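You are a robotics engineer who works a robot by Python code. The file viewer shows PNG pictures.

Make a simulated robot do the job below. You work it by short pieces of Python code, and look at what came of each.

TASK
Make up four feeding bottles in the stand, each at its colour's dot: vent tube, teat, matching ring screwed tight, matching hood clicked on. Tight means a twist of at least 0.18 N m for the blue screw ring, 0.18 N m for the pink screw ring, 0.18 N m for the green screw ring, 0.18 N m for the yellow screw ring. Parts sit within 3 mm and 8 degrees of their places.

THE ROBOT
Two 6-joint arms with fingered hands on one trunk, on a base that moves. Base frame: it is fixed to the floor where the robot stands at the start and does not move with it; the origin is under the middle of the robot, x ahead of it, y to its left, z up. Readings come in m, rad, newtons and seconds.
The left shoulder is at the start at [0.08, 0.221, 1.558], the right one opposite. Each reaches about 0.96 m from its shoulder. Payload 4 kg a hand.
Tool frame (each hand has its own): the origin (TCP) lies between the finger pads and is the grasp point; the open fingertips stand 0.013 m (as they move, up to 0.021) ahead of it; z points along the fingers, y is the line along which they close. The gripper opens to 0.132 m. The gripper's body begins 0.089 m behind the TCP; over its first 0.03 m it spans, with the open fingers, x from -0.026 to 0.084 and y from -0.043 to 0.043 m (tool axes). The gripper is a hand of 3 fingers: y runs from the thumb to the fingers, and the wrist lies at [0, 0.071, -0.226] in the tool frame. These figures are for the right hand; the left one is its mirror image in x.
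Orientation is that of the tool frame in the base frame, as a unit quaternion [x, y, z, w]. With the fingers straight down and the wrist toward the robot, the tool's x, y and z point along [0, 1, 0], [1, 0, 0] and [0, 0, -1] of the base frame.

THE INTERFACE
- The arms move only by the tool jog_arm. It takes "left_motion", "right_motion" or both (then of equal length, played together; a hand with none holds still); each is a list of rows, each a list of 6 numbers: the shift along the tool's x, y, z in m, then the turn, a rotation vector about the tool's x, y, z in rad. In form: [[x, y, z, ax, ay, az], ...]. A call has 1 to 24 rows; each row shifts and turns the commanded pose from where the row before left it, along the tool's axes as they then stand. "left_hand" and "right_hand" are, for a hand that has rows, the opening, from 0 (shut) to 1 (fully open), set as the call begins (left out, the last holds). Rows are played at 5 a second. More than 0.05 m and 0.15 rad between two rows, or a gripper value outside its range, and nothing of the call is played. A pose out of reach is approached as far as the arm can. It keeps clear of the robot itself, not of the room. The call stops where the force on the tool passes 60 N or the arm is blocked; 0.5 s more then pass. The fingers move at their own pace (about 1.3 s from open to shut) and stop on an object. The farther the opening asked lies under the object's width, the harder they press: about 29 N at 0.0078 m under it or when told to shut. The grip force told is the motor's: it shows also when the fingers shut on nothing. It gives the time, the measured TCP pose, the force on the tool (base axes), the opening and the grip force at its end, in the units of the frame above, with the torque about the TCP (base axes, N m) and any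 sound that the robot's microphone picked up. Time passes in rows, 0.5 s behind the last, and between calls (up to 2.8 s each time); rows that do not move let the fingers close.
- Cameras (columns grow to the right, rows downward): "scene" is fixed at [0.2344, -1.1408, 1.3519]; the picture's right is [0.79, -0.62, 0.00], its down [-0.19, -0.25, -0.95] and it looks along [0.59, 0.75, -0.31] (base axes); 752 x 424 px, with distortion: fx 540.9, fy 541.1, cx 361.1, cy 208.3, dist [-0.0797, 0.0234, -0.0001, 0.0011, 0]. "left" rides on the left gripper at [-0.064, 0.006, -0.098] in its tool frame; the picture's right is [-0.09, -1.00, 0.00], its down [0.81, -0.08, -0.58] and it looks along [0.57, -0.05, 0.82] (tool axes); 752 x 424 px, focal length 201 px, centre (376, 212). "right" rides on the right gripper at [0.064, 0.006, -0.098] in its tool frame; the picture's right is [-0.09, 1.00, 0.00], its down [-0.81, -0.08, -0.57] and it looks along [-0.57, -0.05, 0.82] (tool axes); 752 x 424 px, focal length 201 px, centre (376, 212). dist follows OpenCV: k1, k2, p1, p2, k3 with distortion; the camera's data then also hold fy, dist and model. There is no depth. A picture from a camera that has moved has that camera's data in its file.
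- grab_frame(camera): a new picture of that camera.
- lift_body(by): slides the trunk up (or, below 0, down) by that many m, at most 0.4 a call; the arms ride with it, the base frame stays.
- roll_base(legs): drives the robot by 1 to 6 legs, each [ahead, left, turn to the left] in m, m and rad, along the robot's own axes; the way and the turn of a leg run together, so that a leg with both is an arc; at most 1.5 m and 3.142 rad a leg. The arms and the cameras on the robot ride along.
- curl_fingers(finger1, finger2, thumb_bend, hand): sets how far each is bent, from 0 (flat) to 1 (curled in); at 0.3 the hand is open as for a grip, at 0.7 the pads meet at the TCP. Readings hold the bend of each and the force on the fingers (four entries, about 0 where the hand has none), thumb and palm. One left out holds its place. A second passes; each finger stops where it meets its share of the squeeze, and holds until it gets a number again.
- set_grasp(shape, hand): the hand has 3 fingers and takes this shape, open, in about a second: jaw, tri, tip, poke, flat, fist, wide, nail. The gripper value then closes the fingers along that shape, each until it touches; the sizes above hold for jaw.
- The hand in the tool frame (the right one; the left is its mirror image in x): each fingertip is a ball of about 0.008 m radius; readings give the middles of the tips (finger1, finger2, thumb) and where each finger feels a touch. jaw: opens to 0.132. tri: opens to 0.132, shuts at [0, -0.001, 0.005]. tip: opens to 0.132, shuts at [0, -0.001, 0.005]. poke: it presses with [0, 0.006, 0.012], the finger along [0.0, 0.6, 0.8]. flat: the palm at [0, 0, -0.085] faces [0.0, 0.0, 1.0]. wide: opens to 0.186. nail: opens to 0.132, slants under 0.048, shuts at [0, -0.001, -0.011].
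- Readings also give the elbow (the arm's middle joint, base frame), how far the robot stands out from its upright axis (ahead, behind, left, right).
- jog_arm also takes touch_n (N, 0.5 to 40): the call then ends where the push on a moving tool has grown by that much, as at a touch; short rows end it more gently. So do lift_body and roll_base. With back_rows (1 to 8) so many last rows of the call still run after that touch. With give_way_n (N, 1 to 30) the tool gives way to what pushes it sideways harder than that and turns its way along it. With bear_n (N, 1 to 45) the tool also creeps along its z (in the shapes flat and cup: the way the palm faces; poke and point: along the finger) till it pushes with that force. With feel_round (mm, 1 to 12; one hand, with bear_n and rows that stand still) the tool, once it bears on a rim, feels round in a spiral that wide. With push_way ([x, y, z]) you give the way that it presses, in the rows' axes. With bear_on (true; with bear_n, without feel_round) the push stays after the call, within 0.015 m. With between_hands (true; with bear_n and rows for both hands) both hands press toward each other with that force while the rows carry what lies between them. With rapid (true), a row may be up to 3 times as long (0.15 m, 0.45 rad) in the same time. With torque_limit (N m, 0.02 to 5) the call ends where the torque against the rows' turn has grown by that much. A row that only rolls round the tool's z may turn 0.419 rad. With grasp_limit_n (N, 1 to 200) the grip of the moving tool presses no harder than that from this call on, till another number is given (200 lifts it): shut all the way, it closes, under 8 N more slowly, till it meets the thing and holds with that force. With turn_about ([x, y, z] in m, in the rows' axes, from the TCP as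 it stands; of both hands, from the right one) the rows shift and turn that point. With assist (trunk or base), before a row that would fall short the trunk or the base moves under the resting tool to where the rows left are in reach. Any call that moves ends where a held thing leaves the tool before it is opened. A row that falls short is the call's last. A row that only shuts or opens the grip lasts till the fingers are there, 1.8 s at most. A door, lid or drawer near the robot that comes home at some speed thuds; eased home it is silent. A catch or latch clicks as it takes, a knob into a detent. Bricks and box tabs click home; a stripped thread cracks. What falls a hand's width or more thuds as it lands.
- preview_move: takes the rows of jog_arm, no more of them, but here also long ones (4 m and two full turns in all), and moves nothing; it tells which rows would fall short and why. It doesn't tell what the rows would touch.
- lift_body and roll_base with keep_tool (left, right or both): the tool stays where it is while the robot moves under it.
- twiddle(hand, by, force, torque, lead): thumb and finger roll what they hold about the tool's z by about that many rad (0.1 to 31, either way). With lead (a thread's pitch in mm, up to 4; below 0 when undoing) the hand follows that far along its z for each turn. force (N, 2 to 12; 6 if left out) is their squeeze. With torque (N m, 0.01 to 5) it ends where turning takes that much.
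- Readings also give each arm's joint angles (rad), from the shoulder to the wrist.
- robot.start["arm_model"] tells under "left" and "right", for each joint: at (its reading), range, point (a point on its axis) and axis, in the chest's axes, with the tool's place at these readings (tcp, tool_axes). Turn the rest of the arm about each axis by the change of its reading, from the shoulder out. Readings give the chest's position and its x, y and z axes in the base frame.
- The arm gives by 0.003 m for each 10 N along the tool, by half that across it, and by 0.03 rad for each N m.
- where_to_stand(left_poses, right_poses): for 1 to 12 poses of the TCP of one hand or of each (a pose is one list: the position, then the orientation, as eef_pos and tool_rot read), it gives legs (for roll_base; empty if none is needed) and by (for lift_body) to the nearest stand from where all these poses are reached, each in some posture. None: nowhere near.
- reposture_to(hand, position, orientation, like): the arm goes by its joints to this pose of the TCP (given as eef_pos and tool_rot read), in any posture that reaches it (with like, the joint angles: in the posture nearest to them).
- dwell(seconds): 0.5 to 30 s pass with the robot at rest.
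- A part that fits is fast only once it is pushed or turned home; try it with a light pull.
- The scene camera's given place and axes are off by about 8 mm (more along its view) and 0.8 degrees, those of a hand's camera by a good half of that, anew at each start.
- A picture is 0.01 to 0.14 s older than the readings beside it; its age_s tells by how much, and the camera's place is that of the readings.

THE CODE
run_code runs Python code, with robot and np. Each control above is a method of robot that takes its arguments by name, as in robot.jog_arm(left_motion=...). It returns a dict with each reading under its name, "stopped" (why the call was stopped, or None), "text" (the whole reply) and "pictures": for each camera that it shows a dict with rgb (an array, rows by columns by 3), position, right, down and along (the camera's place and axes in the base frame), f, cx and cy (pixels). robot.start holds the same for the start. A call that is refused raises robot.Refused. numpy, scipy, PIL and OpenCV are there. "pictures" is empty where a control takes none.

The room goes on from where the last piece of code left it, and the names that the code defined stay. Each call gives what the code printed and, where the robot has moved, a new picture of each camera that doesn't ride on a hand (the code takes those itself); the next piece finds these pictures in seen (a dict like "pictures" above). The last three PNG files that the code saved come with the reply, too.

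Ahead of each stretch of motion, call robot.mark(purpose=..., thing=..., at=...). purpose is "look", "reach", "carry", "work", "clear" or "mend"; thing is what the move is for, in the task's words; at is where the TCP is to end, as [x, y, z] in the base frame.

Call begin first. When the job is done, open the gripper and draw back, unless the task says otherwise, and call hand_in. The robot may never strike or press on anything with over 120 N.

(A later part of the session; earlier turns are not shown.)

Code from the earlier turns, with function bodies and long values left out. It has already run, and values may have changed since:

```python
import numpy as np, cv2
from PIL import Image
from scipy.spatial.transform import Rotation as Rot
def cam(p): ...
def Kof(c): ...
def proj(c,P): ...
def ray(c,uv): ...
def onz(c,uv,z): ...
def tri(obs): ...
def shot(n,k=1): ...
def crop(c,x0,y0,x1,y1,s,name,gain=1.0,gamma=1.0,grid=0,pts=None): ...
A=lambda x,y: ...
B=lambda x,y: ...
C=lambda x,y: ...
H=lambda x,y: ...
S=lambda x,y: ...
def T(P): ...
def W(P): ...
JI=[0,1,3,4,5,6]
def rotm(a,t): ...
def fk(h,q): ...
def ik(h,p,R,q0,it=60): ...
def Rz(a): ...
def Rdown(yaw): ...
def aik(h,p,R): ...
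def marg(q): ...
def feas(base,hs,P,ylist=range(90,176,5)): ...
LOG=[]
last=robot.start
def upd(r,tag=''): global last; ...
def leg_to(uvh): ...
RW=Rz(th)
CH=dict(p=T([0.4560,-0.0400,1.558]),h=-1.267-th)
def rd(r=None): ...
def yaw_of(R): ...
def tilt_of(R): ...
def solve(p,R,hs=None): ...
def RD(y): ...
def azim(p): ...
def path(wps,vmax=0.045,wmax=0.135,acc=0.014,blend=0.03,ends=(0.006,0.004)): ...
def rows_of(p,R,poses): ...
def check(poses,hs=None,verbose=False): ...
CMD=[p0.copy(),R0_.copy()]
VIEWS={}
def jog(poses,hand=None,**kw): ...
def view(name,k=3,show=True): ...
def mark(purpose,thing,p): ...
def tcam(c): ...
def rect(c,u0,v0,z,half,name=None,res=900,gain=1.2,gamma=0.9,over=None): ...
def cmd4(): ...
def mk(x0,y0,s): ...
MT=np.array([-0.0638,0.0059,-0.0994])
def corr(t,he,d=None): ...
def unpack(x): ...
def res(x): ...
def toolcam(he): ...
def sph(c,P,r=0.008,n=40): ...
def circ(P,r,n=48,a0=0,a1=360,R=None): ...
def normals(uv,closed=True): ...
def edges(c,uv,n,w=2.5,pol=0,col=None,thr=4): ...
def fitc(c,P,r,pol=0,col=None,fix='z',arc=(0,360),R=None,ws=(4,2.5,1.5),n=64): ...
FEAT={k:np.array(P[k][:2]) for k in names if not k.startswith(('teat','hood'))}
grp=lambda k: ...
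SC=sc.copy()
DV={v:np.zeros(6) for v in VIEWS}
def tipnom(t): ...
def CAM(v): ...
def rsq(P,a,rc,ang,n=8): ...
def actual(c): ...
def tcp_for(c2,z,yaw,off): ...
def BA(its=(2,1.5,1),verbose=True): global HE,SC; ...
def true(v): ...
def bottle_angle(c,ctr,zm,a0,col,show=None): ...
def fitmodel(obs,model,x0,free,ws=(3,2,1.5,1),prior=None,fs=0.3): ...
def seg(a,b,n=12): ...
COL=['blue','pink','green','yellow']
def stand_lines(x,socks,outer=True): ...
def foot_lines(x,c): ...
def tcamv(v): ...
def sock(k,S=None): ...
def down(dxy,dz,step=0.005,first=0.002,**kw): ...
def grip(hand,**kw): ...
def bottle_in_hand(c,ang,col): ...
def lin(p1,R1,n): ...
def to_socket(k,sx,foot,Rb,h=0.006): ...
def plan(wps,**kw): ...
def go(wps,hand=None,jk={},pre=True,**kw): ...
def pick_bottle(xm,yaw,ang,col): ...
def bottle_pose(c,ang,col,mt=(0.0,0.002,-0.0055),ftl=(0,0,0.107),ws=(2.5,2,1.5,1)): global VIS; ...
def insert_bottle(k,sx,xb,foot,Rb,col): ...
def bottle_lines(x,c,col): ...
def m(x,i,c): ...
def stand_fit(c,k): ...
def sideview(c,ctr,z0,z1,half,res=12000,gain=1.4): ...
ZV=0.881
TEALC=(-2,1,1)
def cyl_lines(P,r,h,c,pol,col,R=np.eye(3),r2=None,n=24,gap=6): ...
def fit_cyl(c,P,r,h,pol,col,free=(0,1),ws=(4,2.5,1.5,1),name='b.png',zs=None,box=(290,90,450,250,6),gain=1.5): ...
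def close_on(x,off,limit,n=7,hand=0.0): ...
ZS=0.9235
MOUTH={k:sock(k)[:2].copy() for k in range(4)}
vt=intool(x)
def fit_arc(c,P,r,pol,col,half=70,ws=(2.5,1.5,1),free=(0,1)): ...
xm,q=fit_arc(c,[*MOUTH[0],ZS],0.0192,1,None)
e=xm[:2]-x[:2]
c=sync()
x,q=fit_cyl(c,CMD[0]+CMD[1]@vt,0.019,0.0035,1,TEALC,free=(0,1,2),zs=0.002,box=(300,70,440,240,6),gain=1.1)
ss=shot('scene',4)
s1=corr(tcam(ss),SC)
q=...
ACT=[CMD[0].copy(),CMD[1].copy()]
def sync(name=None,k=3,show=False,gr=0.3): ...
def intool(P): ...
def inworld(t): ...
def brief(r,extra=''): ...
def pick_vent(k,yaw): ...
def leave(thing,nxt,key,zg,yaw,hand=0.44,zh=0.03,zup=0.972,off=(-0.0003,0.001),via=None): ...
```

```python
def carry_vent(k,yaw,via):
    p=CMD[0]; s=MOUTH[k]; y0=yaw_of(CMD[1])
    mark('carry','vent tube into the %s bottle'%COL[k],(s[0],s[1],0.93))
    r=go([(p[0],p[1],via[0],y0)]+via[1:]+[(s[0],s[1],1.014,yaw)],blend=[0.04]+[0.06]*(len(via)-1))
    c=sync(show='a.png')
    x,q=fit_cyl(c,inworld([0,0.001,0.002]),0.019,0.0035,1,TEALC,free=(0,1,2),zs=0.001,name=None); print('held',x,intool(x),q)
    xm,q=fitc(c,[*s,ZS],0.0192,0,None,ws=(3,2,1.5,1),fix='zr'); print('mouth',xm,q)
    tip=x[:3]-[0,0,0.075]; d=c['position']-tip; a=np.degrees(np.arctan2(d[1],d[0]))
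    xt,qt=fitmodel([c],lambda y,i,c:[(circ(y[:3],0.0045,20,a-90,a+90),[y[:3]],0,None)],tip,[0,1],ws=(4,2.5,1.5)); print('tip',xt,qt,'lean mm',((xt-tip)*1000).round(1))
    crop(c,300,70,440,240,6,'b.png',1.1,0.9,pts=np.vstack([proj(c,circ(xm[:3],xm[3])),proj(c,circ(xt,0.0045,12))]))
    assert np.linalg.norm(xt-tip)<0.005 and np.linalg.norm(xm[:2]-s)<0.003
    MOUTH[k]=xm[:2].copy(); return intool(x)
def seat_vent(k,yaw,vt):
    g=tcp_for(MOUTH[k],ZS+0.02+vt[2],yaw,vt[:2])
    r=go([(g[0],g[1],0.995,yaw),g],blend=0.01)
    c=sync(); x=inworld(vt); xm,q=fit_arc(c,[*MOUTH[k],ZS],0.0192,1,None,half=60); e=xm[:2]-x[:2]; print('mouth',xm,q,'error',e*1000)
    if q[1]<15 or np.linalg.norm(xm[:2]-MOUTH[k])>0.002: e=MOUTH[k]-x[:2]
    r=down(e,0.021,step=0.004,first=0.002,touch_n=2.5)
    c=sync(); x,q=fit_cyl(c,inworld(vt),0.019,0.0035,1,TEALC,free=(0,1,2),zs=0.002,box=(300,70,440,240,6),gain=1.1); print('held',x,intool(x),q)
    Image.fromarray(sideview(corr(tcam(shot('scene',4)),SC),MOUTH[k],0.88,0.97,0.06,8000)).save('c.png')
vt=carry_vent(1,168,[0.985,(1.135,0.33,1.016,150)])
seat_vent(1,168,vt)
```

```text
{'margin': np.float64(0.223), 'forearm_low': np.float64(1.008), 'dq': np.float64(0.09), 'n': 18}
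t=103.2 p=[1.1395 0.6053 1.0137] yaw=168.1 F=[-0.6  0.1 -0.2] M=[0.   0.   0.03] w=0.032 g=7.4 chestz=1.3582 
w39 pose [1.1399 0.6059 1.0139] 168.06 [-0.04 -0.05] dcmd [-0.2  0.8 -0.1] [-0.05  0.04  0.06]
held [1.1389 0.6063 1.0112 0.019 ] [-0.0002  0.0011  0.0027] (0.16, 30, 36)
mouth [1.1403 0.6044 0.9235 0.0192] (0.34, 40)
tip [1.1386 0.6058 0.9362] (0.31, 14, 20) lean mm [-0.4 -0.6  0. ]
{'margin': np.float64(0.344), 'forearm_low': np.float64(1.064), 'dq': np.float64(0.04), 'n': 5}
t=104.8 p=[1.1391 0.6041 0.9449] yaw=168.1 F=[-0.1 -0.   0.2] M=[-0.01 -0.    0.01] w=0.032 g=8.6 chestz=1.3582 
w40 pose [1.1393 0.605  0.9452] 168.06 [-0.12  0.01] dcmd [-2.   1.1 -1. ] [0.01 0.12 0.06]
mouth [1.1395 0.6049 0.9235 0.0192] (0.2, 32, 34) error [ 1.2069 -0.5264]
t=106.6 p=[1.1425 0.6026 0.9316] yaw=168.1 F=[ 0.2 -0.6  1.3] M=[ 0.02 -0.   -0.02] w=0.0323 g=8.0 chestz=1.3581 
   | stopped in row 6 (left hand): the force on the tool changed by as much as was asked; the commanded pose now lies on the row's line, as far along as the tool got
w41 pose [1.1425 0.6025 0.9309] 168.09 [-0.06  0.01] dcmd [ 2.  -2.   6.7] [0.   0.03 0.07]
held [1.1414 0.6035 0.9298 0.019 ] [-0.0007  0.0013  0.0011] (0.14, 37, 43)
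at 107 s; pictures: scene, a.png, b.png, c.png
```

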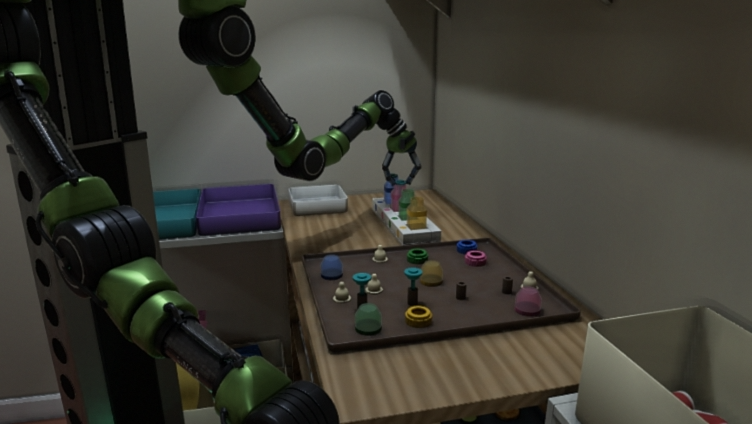

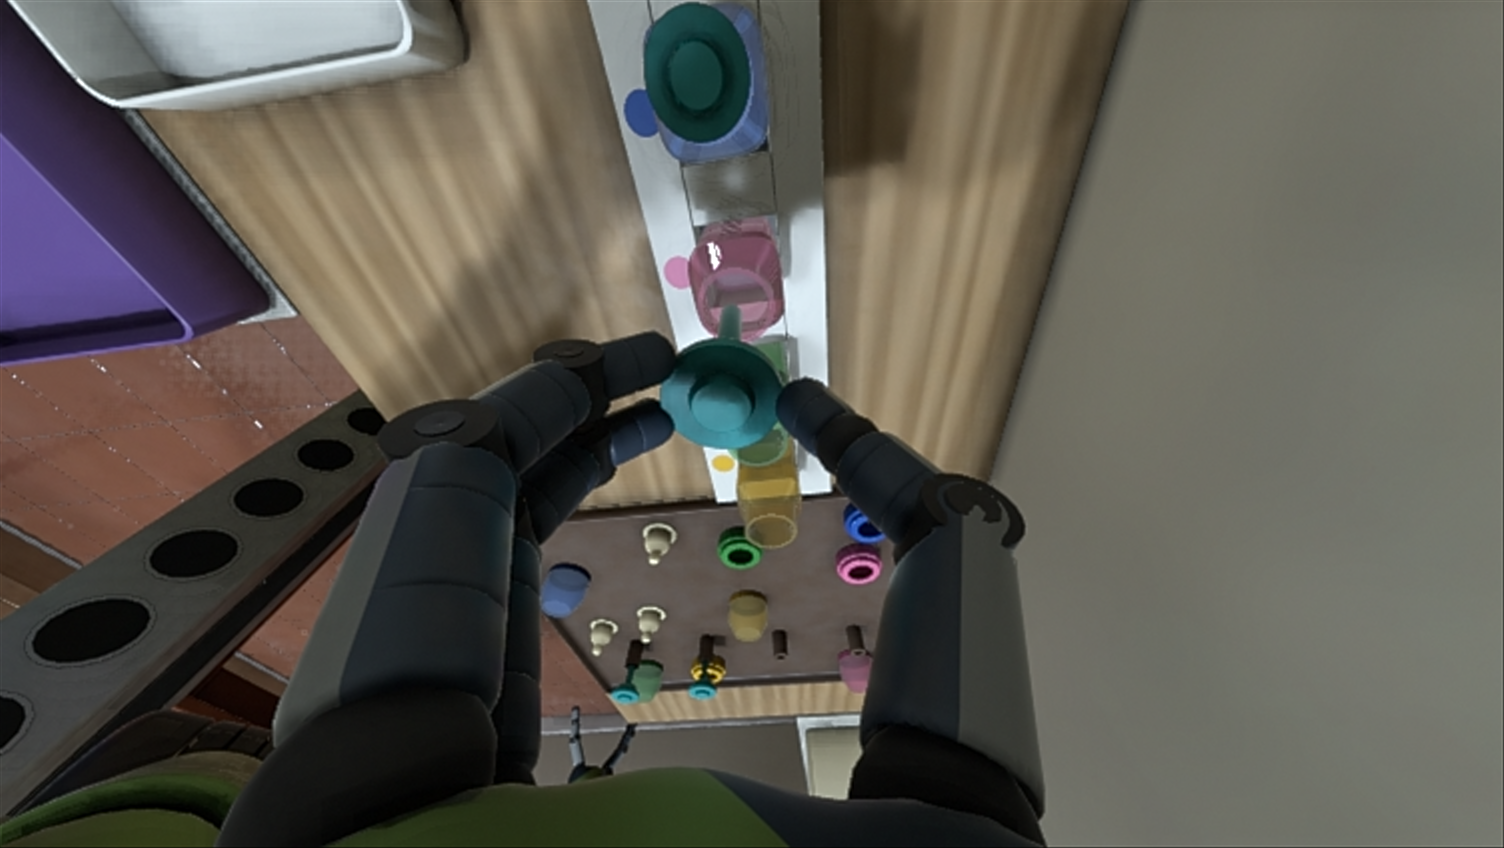

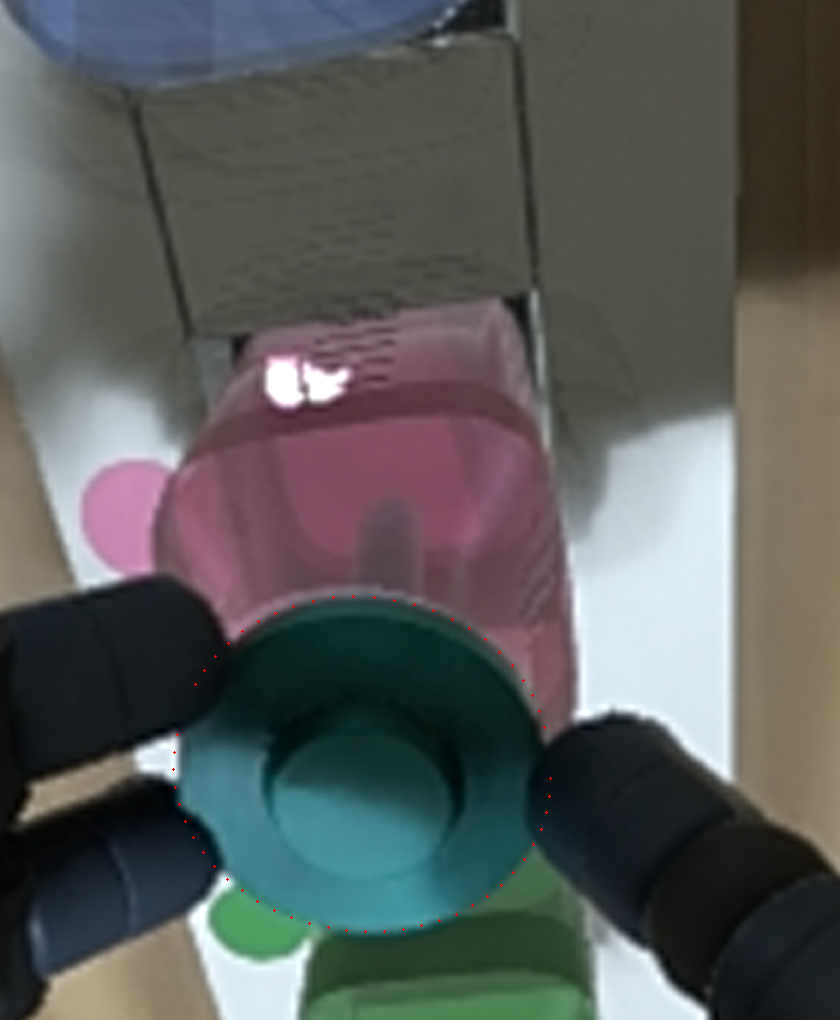

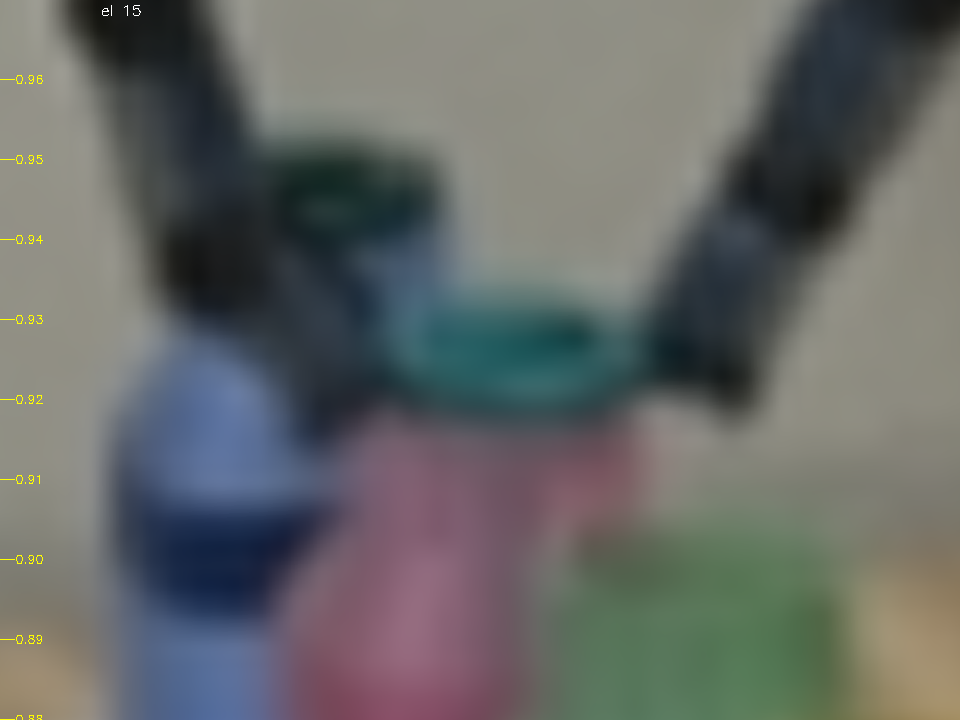

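```python
x,q=fit_cyl(CAM('w39'),[*MOUTH[0],0.9275],0.019,0.0035,1,TEALC,free=(0,1,2),name=None); print('blue vent',x,q)
def sync(name=None,k=3,show=False,gr=0.25,gp=0.4):
    name=name or 'w%d'%len(VIEWS); c=view(name,k,show); p,R=actual(c); p2,R2=c['rd']
    dR=Rot.from_matrix(R2@R.T).as_rotvec()/2; Rm=Rot.from_rotvec(dR).as_matrix()@R; pm=(p+p2)/2
    DV[name]=np.r_[pm+Rm@MT-tcam(c)['position'],dR]
    e=Rot.from_matrix(Rm@CMD[1].T).as_rotvec(); d=pm-CMD[0]
    print(name,'pose',pm,round(yaw_of(Rm),2),tilt_of(Rm).round(2),'dcmd',(d*1000).round(1),np.degrees(e).round(2))
    ACT[0],ACT[1]=pm,Rm
    CMD[0]=CMD[0]+gp*d if np.linalg.norm(d[:2])<0.006 else pm.copy()
    if last['stopped'] or abs(d[2])>0.004: CMD[0][2]=pm[2]
    CMD[1]=Rm.copy() if np.linalg.norm(e)>0.02 else Rot.from_rotvec(gr*e).as_matrix()@CMD[1]
    return CAM(name)
def down(dxy,dz,step=0.005,first=0.002,**kw):
    """dxy and dz are reckoned from the measured pose"""
    R=CMD[1].copy(); p1=ACT[0]+[dxy[0],dxy[1],-first]; n=max(1,int(np.ceil((dz-first)/step)))
    poses=[(p1,R)]+[(p1-[0,0,(dz-first)*(i+1)/n],R) for i in range(n)]
    return jog(poses,**kw)
def close_on(x,off,limit,n=7,hand=0.0):
    d=intool(x)-np.array(off); p=inworld(d); R=CMD[1].copy(); print('correction',(d*1000).round(1))
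    assert np.linalg.norm(d)<0.006
    r=jog([(p,R)]*n,hand=hand,grasp_limit_n=limit); print(r['left_finger forces'],r['left_fingertips']); return r
mark('clear','vent tube',(*CMD[0][:2],0.972)); r=grip(0.44)
c=sync(); x,q=fit_cyl(c,[*MOUTH[1],0.9275],0.019,0.0035,1,TEALC,free=(0,1,2),name='c.png',gain=1.1); print('pink vent',x,q)
def travel(nxt,key,zg,yaw,zh=0.03,zup=0.972,off=(-0.0003,0.001),via=None,hand=None):
    g=tcp_for(FEAT[key],zg+zh,yaw,off); mark('reach',nxt,(g[0],g[1],zg)); p=CMD[0]; y0=yaw_of(CMD[1])
    wp=[(p[0],p[1],zup,y0)]+(via or [])+[(g[0],g[1]+0.015,g[2]+0.025,yaw),g]
    return go(wp,blend=0.03,hand=hand)
r=travel('vent tube','vent2',0.8845,125,via=[(1.09,0.38,0.97,148)])
pick_vent('vent2',125)
```

```text
blue vent [1.1397 0.689  0.9335 0.019 ] (0.14, 28, 32)
t=107.8 p=[1.1422 0.6024 0.9315] yaw=168.1 F=[-0.  -0.4 -0.6] M=[-0.02  0.01  0.03] w=0.0569 g=0.1 chestz=1.3582 
w42 pose [1.1423 0.6024 0.9308] 168.09 [0.05 0.02] dcmd [-0.3 -0.1 -0.1] [ 0.02 -0.09  0.05]
pink vent [1.1411 0.6026 0.9284 0.019 ] (0.26, 45, 57)
{'margin': np.float64(0.239), 'forearm_low': np.float64(1.0), 'dq': np.float64(0.12), 'n': 17}
t=112.2 p=[1.0198 0.0592 0.9152] yaw=124.9 F=[-0.4  0.4  0.3] M=[ 0.   -0.01  0.  ] w=0.0572 g=0.1 chestz=1.3565 
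w43 pose [1.0198 0.0592 0.9149] 124.87 [0.24 0.24] dcmd [ 1.6 -0.3  0.4] [ 0.24 -0.24 -0.13]
[1.0196 0.0603 0.881  0.0188] (0.23, 55, 57) [-0.0002  0.001   0.0339]
{'margin': np.float64(0.34), 'forearm_low': np.float64(1.019), 'dq': np.float64(0.04), 'n': 3}
t=113.3 p=[1.0188 0.0566 0.8833] yaw=124.9 F=[-0.3 -0.5 -0.1] M=[-0.02  0.01 -0.01] w=0.0572 g=0.0 chestz=1.3565 
w44 pose [1.0187 0.0572 0.8835] 124.92 [0.13 0.24] dcmd [-1.2 -2.1 -1. ] [ 0.24 -0.13 -0.08]
before closing [1.0189 0.0598 0.881  0.0189] [-0.0016  0.002   0.0025] (0.26, 45, 56)
correction [-1.3  1.  -0.7]
t=115.7 p=[1.0188 0.057  0.883 ] yaw=124.9 F=[-0.1  0.9 -0.2] M=[0.04 0.02 0.  ] w=0.0314 g=7.8 chestz=1.3565 
[4.1, 4.0, 0.1, 0.0, 7.7, 0.0] [[-0.0123, 0.0251, 0.0047], [0.0132, 0.0239, 0.0049], [0.0005, -0.0233, 0.0038]]
w45 pose [1.0187 0.0576 0.8832] 124.91 [0.15 0.24] dcmd [-0.5 -1.2 -1. ] [ 0.18 -0.11 -0.07]
held [1.019  0.0602 0.8811 0.019 ] [-0.0017  0.002   0.0021] (0.15, 39, 43)
at 116 s; pictures: scene, c.png, b.png
```

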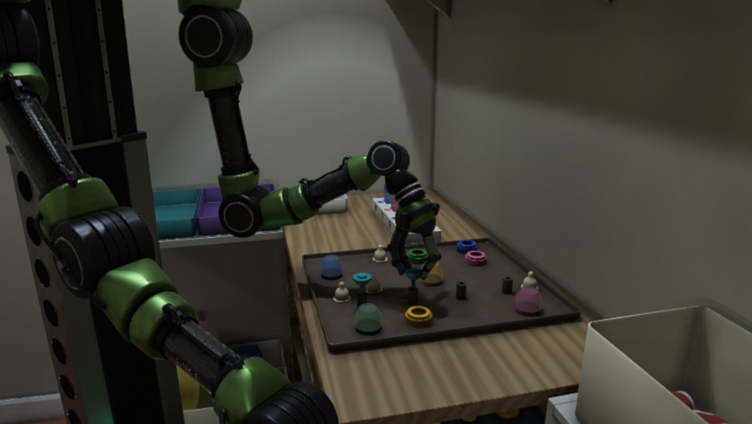

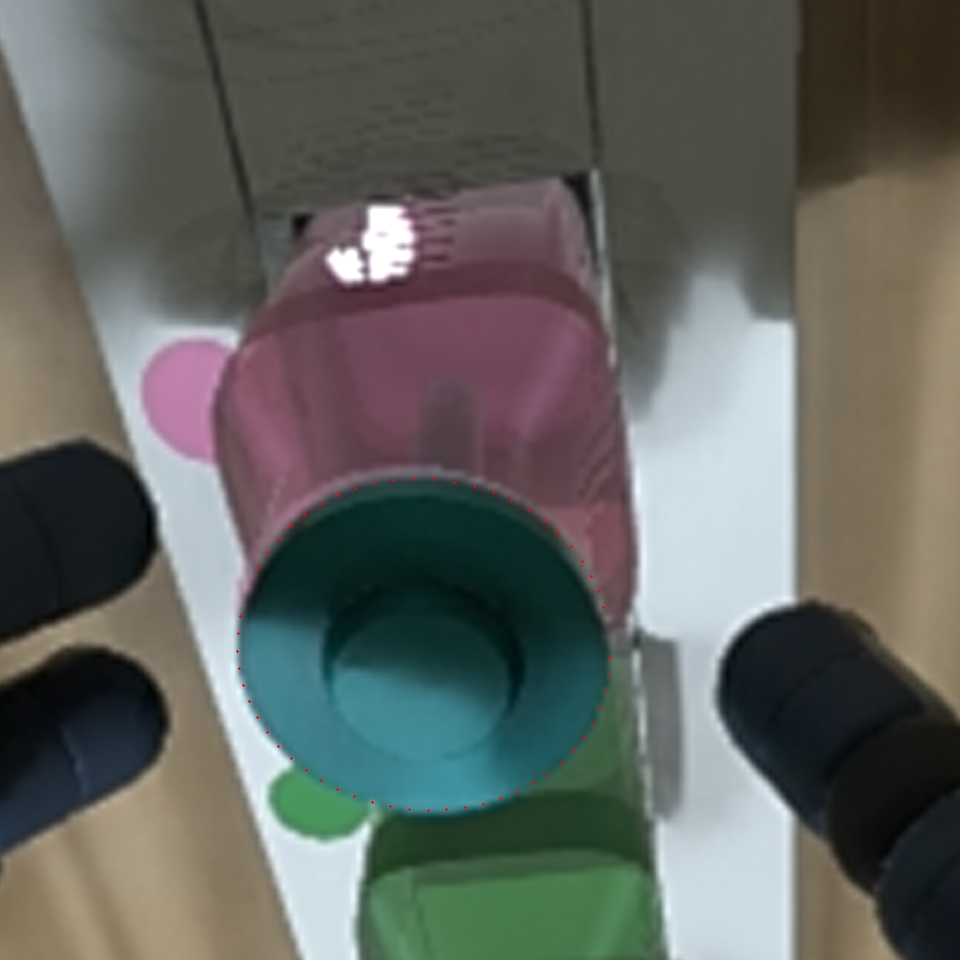

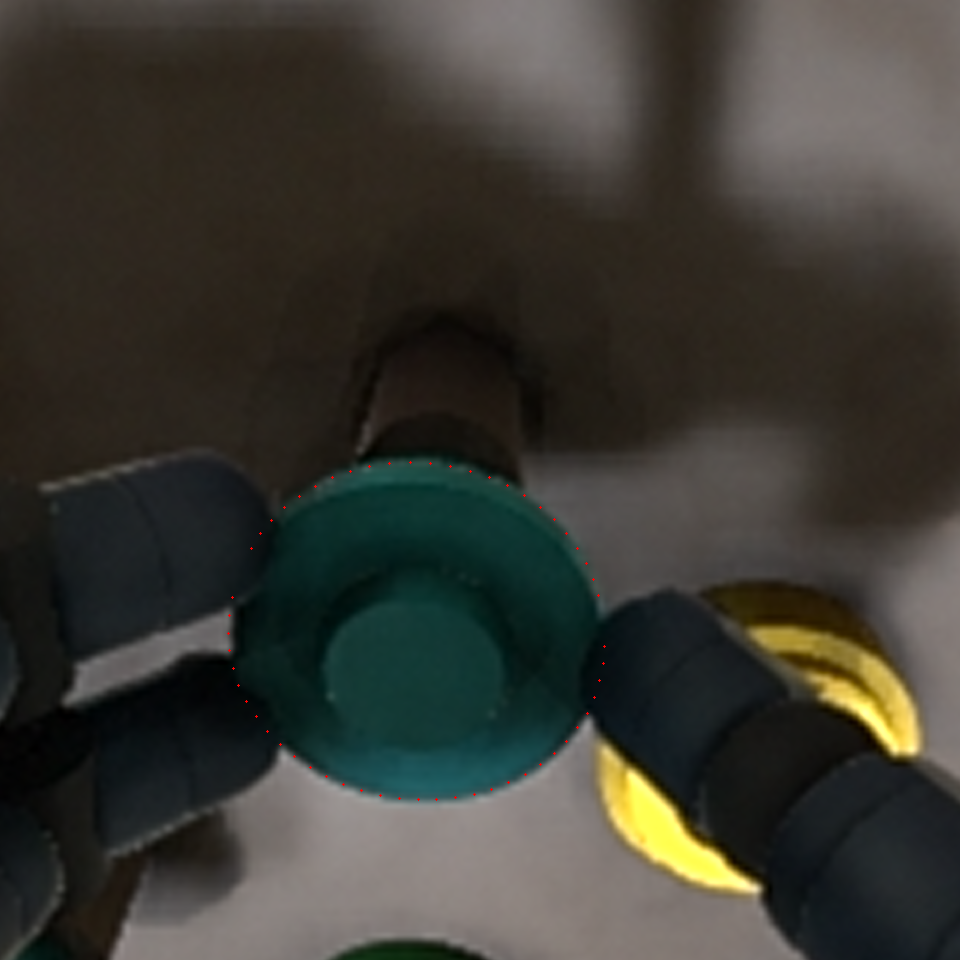

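```python
c=CAM('w39')
for pol,col in((0,None),(1,(-0.5,1.5,-1)),(-1,None)):
    x,q=fit_cyl(c,[*MOUTH[0],0.9275],0.019,0.0035,pol,col,free=(0,1,2),name='c.png',box=(300,0,400,90,10),gain=1.6,ws=(2.5,1.5,1)); print('blue vent',x,q)
vt=carry_vent(2,165,[0.96,(1.09,0.30,1.016,148)])
```

```text
blue vent [1.1385 0.6904 0.9277 0.019 ] (0.09, 49, 50)
blue vent [1.1383 0.6907 0.925  0.019 ] (0.09, 50, 53)
blue vent [1.1385 0.6904 0.9277 0.019 ] (0.09, 49, 50)
{'margin': np.float64(0.17), 'forearm_low': np.float64(0.998), 'dq': np.float64(0.11), 'n': 16}
t=119.9 p=[1.1404 0.5216 1.0136] yaw=165.3 F=[ 0.1  0.2 -1.4] M=[ 0.03 -0.01 -0.01] w=0.0313 g=7.8 chestz=1.3578 
w46 pose [1.1407 0.5226 1.0137] 165.25 [ 0.1  -0.22] dcmd [-0.6  1.5 -0.3] [-0.22 -0.1   0.25]
held [1.1395 0.5243 1.0116 0.019 ] [-0.0013  0.0017  0.0021] (0.18, 34, 43)
mouth [1.1421 0.5198 0.9235 0.0192] (0.21, 39)
tip [1.1399 0.5247 0.9366] (0.2, 13, 20) lean mm [0.4 0.3 0. ]
at 120 s; pictures: scene, c.png, a.png, b.png
```

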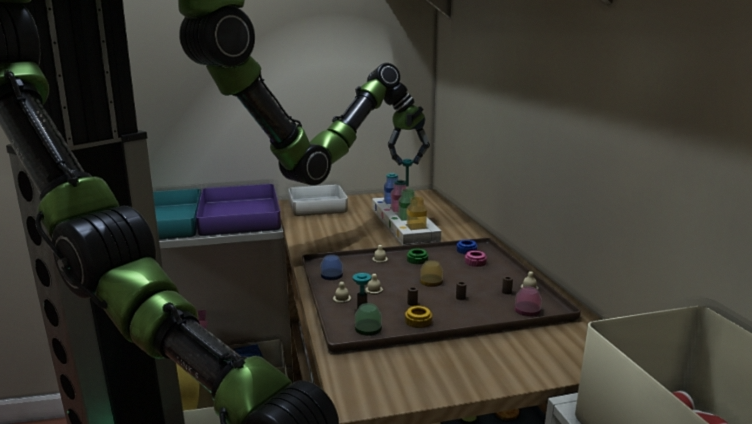

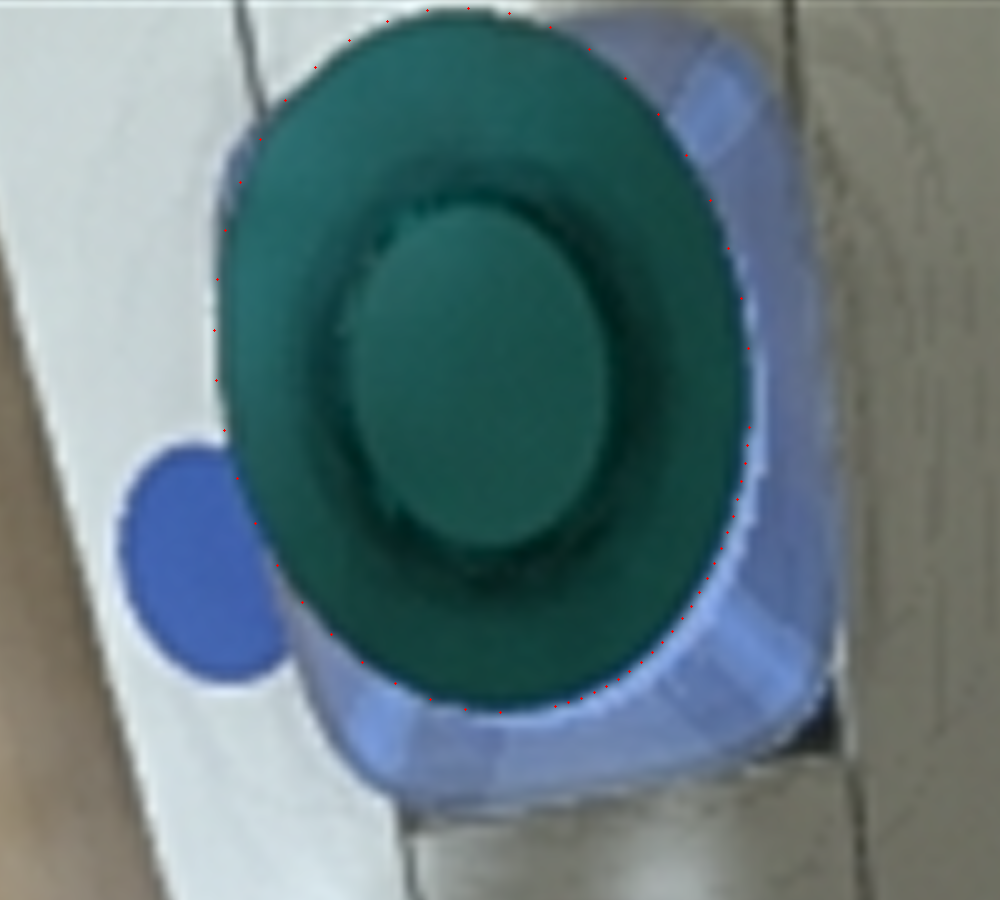

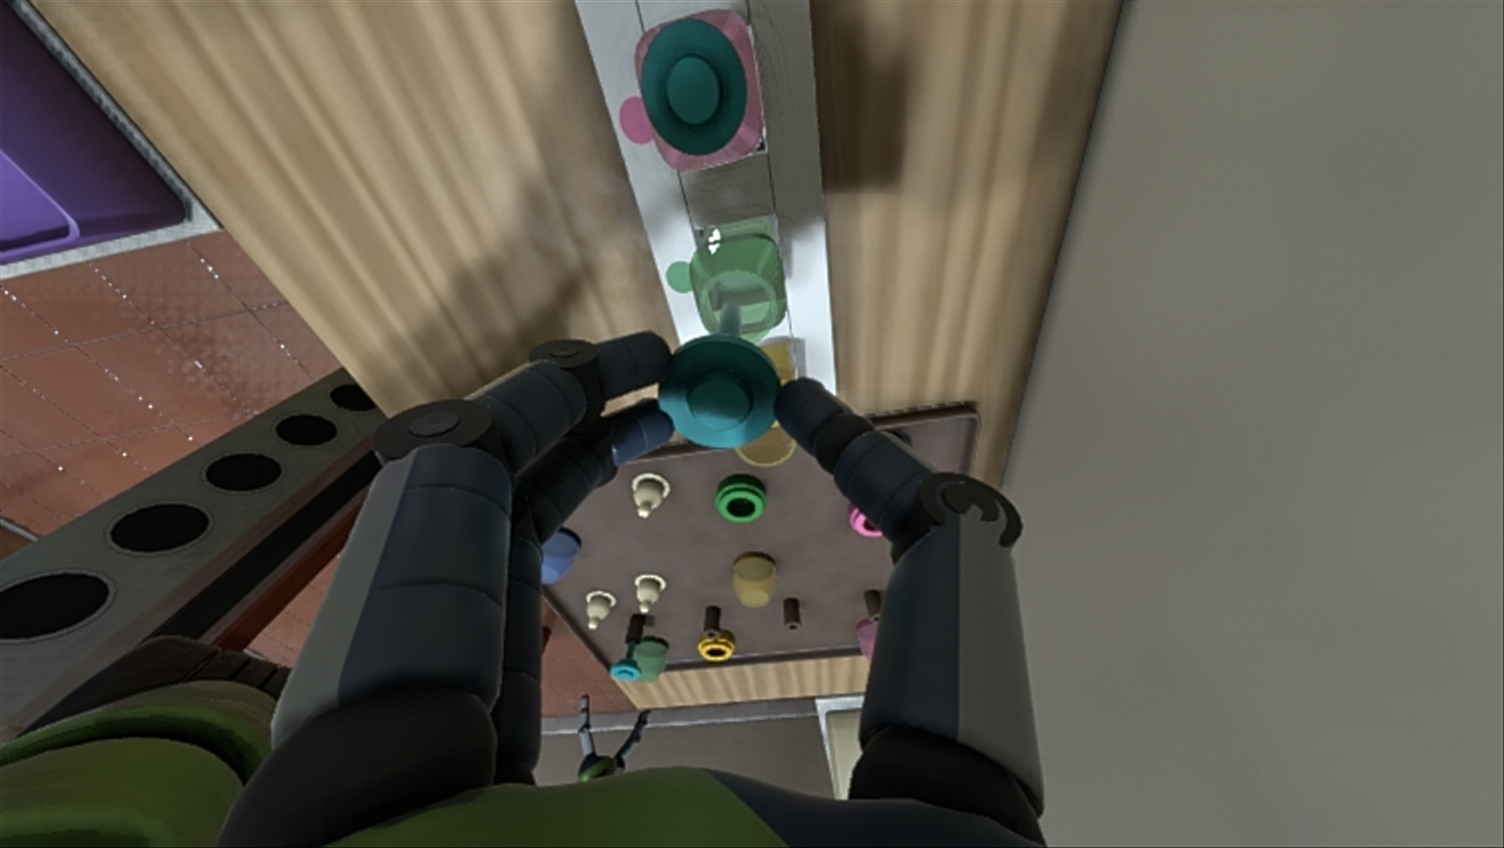

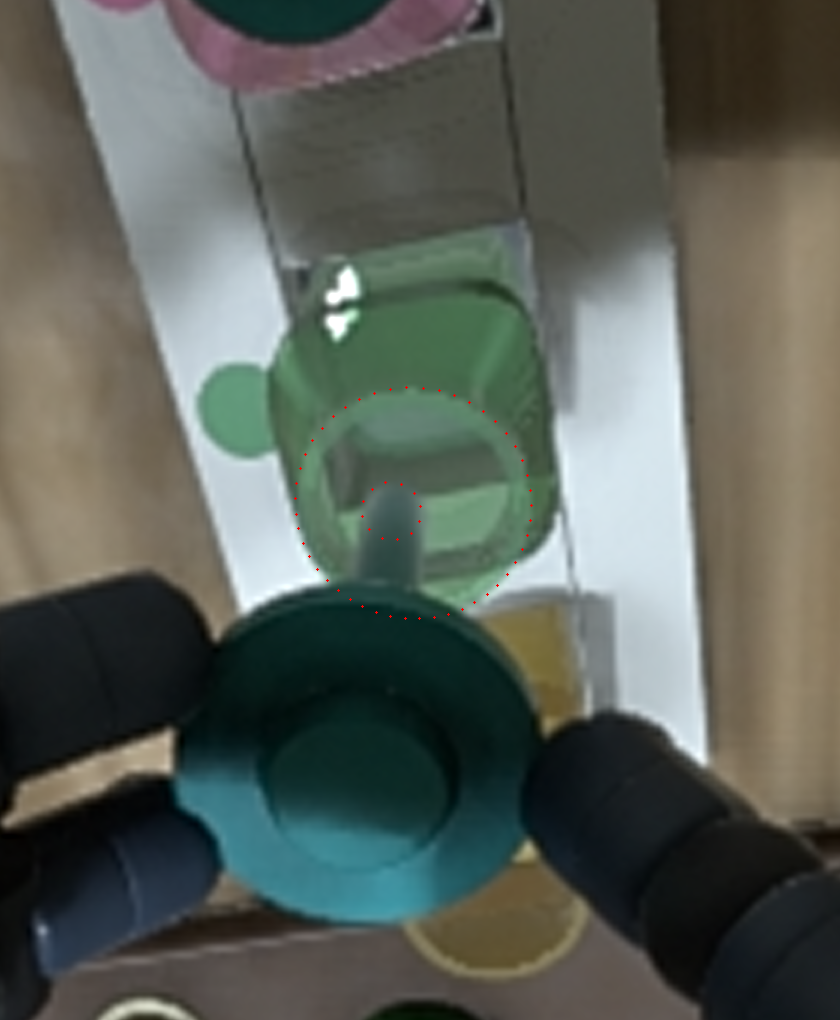

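```python
seat_vent(2,165,vt)
assert ACT[0][2]<0.933
mark('clear','vent tube',(*CMD[0][:2],0.972)); r=grip(0.44)
c=sync(); x,q=fit_cyl(c,[*MOUTH[2],0.9275],0.019,0.0035,0,None,free=(0,1,2),name='c.png',gain=1.1,ws=(2.5,1.5,1)); print('green vent',x,q)
assert x[2]<0.931
r=travel('vent tube','vent1',0.8845,115,via=[(1.05,0.38,0.965,148)])
pick_vent('vent1',115)
```

```text
{'margin': np.float64(0.319), 'forearm_low': np.float64(1.038), 'dq': np.float64(0.04), 'n': 5}
t=121.4 p=[1.1425 0.5179 0.9445] yaw=165.1 F=[-0.   0.3  0.3] M=[ 0.02 -0.01 -0.01] w=0.0313 g=8.1 chestz=1.3578 
w47 pose [1.142  0.5188 0.9443] 165.14 [-0.06 -0.16] dcmd [-1.3  0.7 -1.2] [-0.16  0.06  0.14]
mouth [1.1412 0.5202 0.9235 0.0192] (0.14, 33, 35) error [ 0.4437 -0.2603]
t=123.2 p=[1.1423 0.5188 0.9303] yaw=165.1 F=[-0.4 -0.4  0.9] M=[-0.02  0.06 -0.05] w=0.0314 g=8.2 chestz=1.3577 
   | stopped in row 6 (left hand): the force on the tool changed by as much as was asked; the commanded pose now lies on the row's line, as far along as the tool got
w48 pose [1.1427 0.519  0.9305] 165.17 [-0.01 -0.1 ] dcmd [0.2 0.5 7.1] [-0.06  0.    0.13]
held [1.1414 0.5211 0.929  0.019 ] [-0.0017  0.0017  0.0015] (0.16, 27, 35)
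t=124.7 p=[1.142  0.5188 0.9303] yaw=165.1 F=[-0.3  0.9 -0.5] M=[-0.02 -0.01  0.  ] w=0.0572 g=0.0 chestz=1.3578 
w49 pose [1.1424 0.5189 0.9305] 165.17 [ 0.05 -0.14] dcmd [-0.2  0.2 -0. ] [-0.09 -0.07  0.1 ]
green vent [1.1414 0.5211 0.929  0.019 ] (0.12, 53, 54)
{'margin': np.float64(0.143), 'forearm_low': np.float64(1.001), 'dq': np.float64(0.14), 'n': 16}
t=129.0 p=[0.9078 0.0588 0.9161] yaw=115.0 F=[0.1 0.  0.6] M=[ 0.   -0.01  0.  ] w=0.0577 g=0.1 chestz=1.3571 
w50 pose [0.9079 0.059  0.9167] 115.04 [0.02 0.05] dcmd [-0.   0.4  2.2] [ 0.05 -0.02  0.04]
[0.9087 0.0582 0.881  0.0191] (0.18, 55, 57) [-0.0004 -0.0011  0.0357]
{'margin': np.float64(0.237), 'forearm_low': np.float64(1.056), 'dq': np.float64(0.04), 'n': 3}
t=130.1 p=[0.9072 0.0577 0.8837] yaw=115.0 F=[0.3 0.5 0. ] M=[-0.02 -0.01 -0.01] w=0.0577 g=0.0 chestz=1.3571 
w51 pose [0.9076 0.0576 0.8833] 115.08 [-0.01  0.12] dcmd [-1.2  0.4 -1.2] [0.12 0.01 0.08]
before closing [0.9088 0.0587 0.881  0.0189] [-0.0015  0.0005  0.0023] (0.27, 49, 55)
correction [-1.2 -0.5 -0.9]
t=132.5 p=[0.9072 0.0582 0.8842] yaw=115.0 F=[-0.2  0.9  0.7] M=[ 0.02  0.02 -0.02] w=0.031 g=7.8 chestz=1.3571 
[3.6, 4.3, 0.0, 0.0, 7.8, 0.1] [[-0.0115, 0.0243, 0.0049], [0.0119, 0.0238, 0.0057], [0.0, -0.0232, 0.0039]]
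w52 pose [0.9076 0.0575 0.8839] 115.05 [ 0.03 -0.01] dcmd [-1.3 -0.1 -0.3] [-0.04 -0.04  0.03]
held [0.9078 0.0597 0.882  0.019 ] [-0.0011  0.0019  0.0019] (0.24, 36, 40)
at 133 s; pictures: scene, c.png, b.png
```

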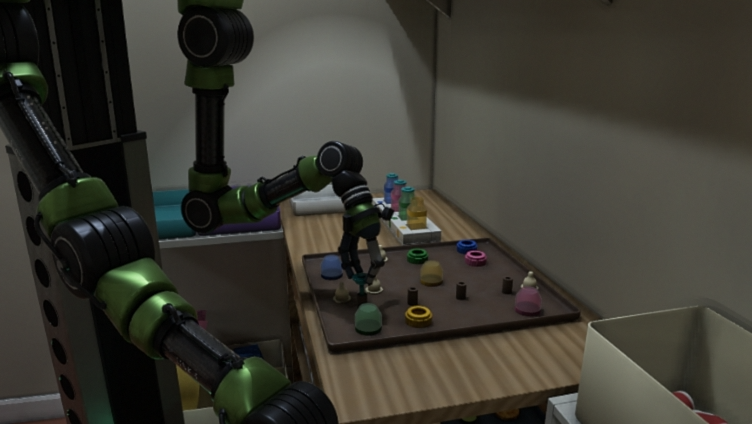

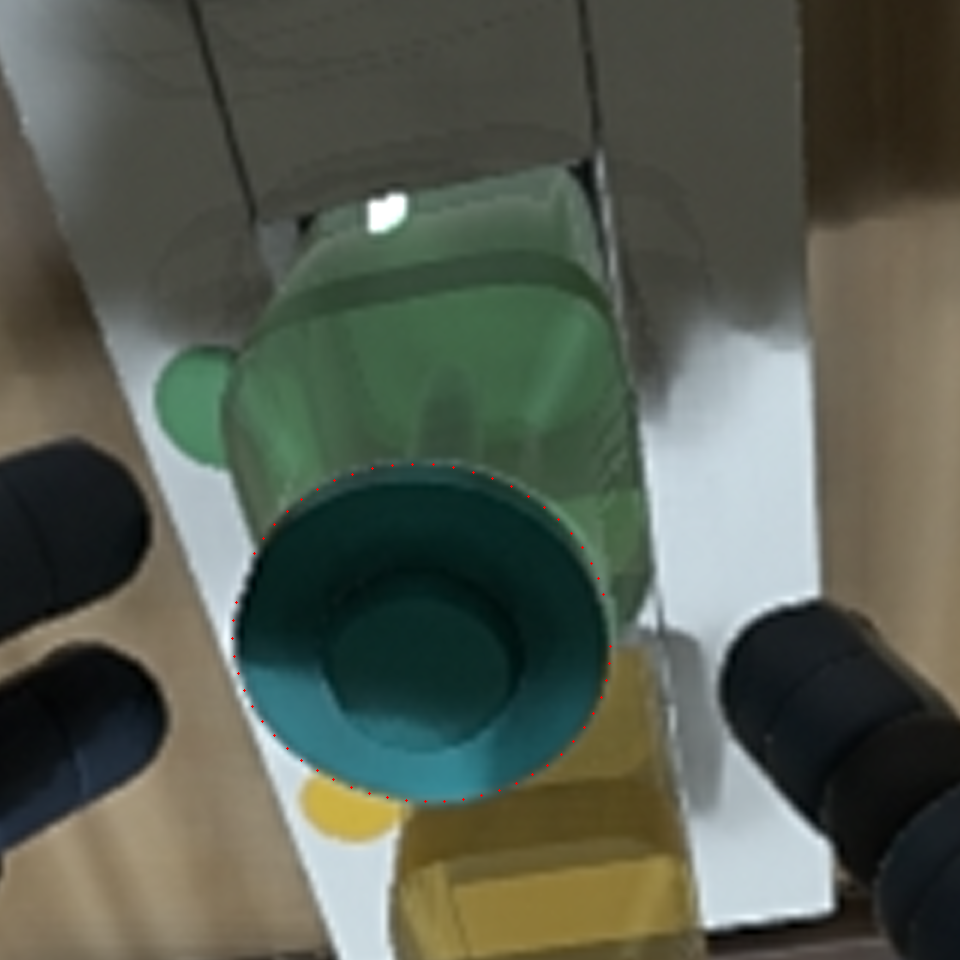

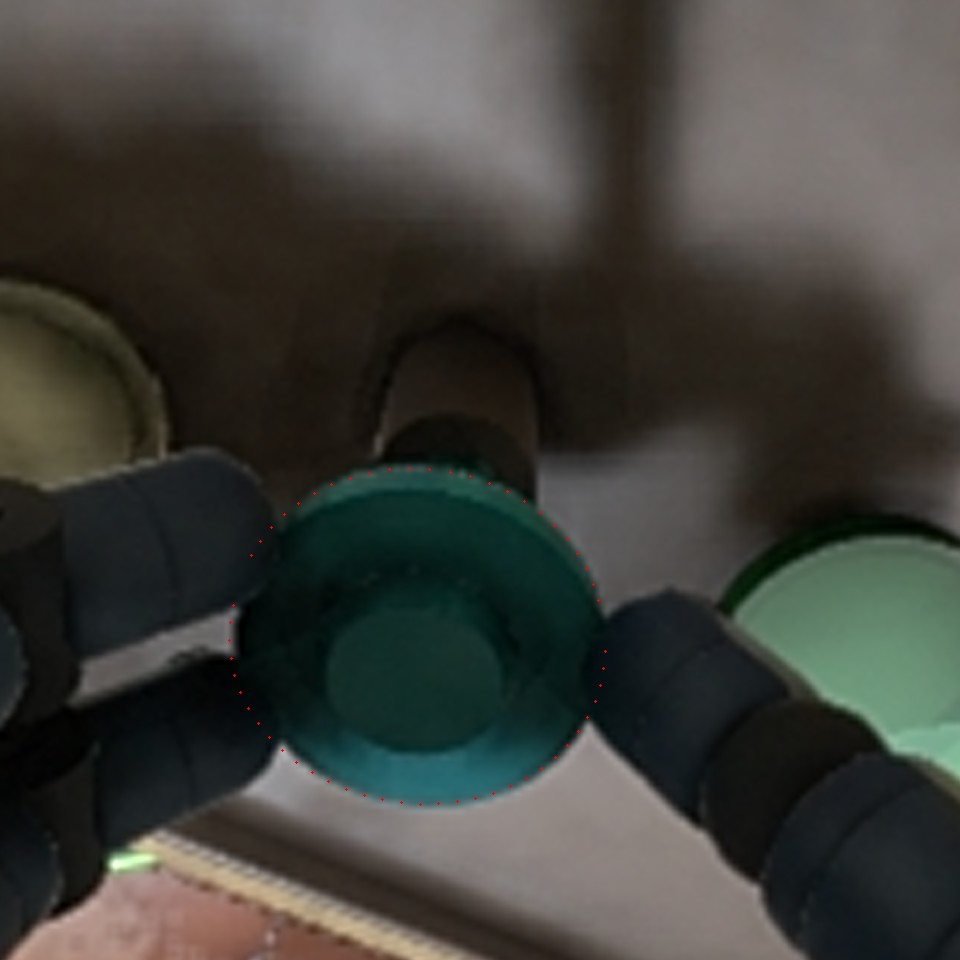

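```python
vt=carry_vent(3,160,[0.96,(1.04,0.24,1.0,146),(1.10,0.35,1.016,155)])
seat_vent(3,160,vt)
print('table back edge',onz(CAM('v10'),H(1317,280),0.8),onz(CAM('v10'),H(1289,10),0.8),onz(CAM('w30'),H(1153,495),0.8),onz(CAM('w30'),H(975,10),0.8),onz(CAM('w33'),H(1125,10),0.8))
print('tray rim',onz(CAM('w30'),H(925,200),0.815))
TP={'teat1':(0.8745,0.1135),'teat2':(0.953,0.14),'teat3':(1.0072,0.307),'teat4':(1.296,0.069)}
def fit_teat(c,P,z=0.8085,free=(0,1),name=None,box=(290,90,450,250,6),ws=(3,2,1.5,1),half=100,r=0.019,zs=None):
    P=np.array([P[0],P[1],z]); d=c['position']-P; a=np.degrees(np.arctan2(d[1],d[0]))
    m=lambda x,i,c:[(circ(x[:3],x[3],48,a-half,a+half),[x[:3]],1,None)]
    x,q=fitmodel([c],m,[*P,r],list(free),ws=ws,prior=(lambda x:np.array([(x[2]-z)/zs])) if zs else None)
    if name: crop(c,*box,name,1.4,0.9,pts=proj(c,m(x,0,c)[0][0]))
    return x,q
for k,vs in(('teat1',['w18','v10','v2']),('teat2',['v10','w25','w24']),('teat3',['w18','v3','v4']),('teat4',['v3','v4','w30'])):
    xs=[fit_teat(CAM(v),TP[k],free=(0,1,3)) for v in vs]; print(k,xs); FEAT[k]=np.median([x[0][:2] for x in xs],0)
```

```text
{'margin': np.float64(0.133), 'forearm_low': np.float64(0.997), 'dq': np.float64(0.13), 'n': 15}
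t=136.8 p=[1.1411 0.4371 1.0155] yaw=159.8 F=[-0.3 -1.  -0.1] M=[0.01 0.   0.02] w=0.0311 g=7.5 chestz=1.3571 
w53 pose [1.1407 0.4379 1.0154] 159.76 [0.09 0.09] dcmd [-1.8  0.7  1.4] [ 0.09 -0.09 -0.24]
held [1.1399 0.4388 1.0133 0.019 ] [-0.0006  0.0011  0.0022] (0.22, 29, 42)
mouth [1.1422 0.4373 0.9235 0.0192] (0.27, 37)
tip [1.142  0.4375 0.9383] (0.36, 13, 20) lean mm [ 2.2 -1.3  0. ]
{'margin': np.float64(0.284), 'forearm_low': np.float64(1.021), 'dq': np.float64(0.05), 'n': 5}
t=138.1 p=[1.144  0.4364 0.9462] yaw=159.8 F=[0.1 0.4 0.4] M=[0.02 0.02 0.01] w=0.0316 g=7.7 chestz=1.3571 
w54 pose [1.1436 0.4368 0.9461] 159.78 [0.04 0.01] dcmd [0.5 0.5 0.4] [ 0.01 -0.04 -0.22]
mouth [1.1426 0.4365 0.9235 0.0192] (0.18, 33, 36) error [-0.0967 -1.2981]
t=140.0 p=[1.1464 0.4343 0.9314] yaw=159.8 F=[-0.2  0.6  1.4] M=[ 0.   -0.01  0.02] w=0.0319 g=8.2 chestz=1.357 
   | stopped in row 6 (left hand): the force on the tool changed by as much as was asked; the commanded pose now lies on the row's line, as far along as the tool got
w55 pose [1.1462 0.434  0.9311] 159.76 [0.01 0.13] dcmd [ 2.7 -1.5  6.1] [ 0.13  0.   -0.18]
held [1.1457 0.4351 0.9299 0.019 ] [-0.0009  0.0009  0.0012] (0.12, 39, 42)
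table back edge [ 1.3831 -0.2669  0.8   ] [ 1.3823 -0.1078  0.8   ] [ 1.3814 -0.265   0.8   ] [1.3798 0.0816 0.8   ] [1.3701 0.8049 0.8   ]
tray rim [1.3326 0.0392 0.815 ]
teat1 [(array([0.8737, 0.1138, 0.8085, 0.0194]), (0.08, 48, 48)), (array([0.8752, 0.1145, 0.8085, 0.0193]), (0.14, 42, 48)), (array([0.8744, 0.115 , 0.8085, 0.0193]), (0.08, 48, 48))]
teat2 [(array([0.9529, 0.1405, 0.8085, 0.0192]), (0.1, 48, 48)), (array([0.9516, 0.1389, 0.8085, 0.0192]), (0.09, 48, 48)), (array([0.9511, 0.1398, 0.8085, 0.0192]), (0.1, 48, 48))]
teat3 [(array([1.007 , 0.3081, 0.8085, 0.0191]), (0.13, 47, 48)), (array([1.007 , 0.3079, 0.8085, 0.0191]), (0.06, 48, 48)), (array([1.0073, 0.3077, 0.8085, 0.019 ]), (0.1, 48, 48))]
teat4 [(array([1.2976, 0.0687, 0.8085, 0.0192]), (0.11, 47, 48)), (array([1.2977, 0.069 , 0.8085, 0.0192]), (0.18, 43, 48)), (array([1.2974, 0.0697, 0.8085, 0.0191]), (0.12, 48, 48))]
at 140 s; pictures: scene, a.png, b.png, c.png
```

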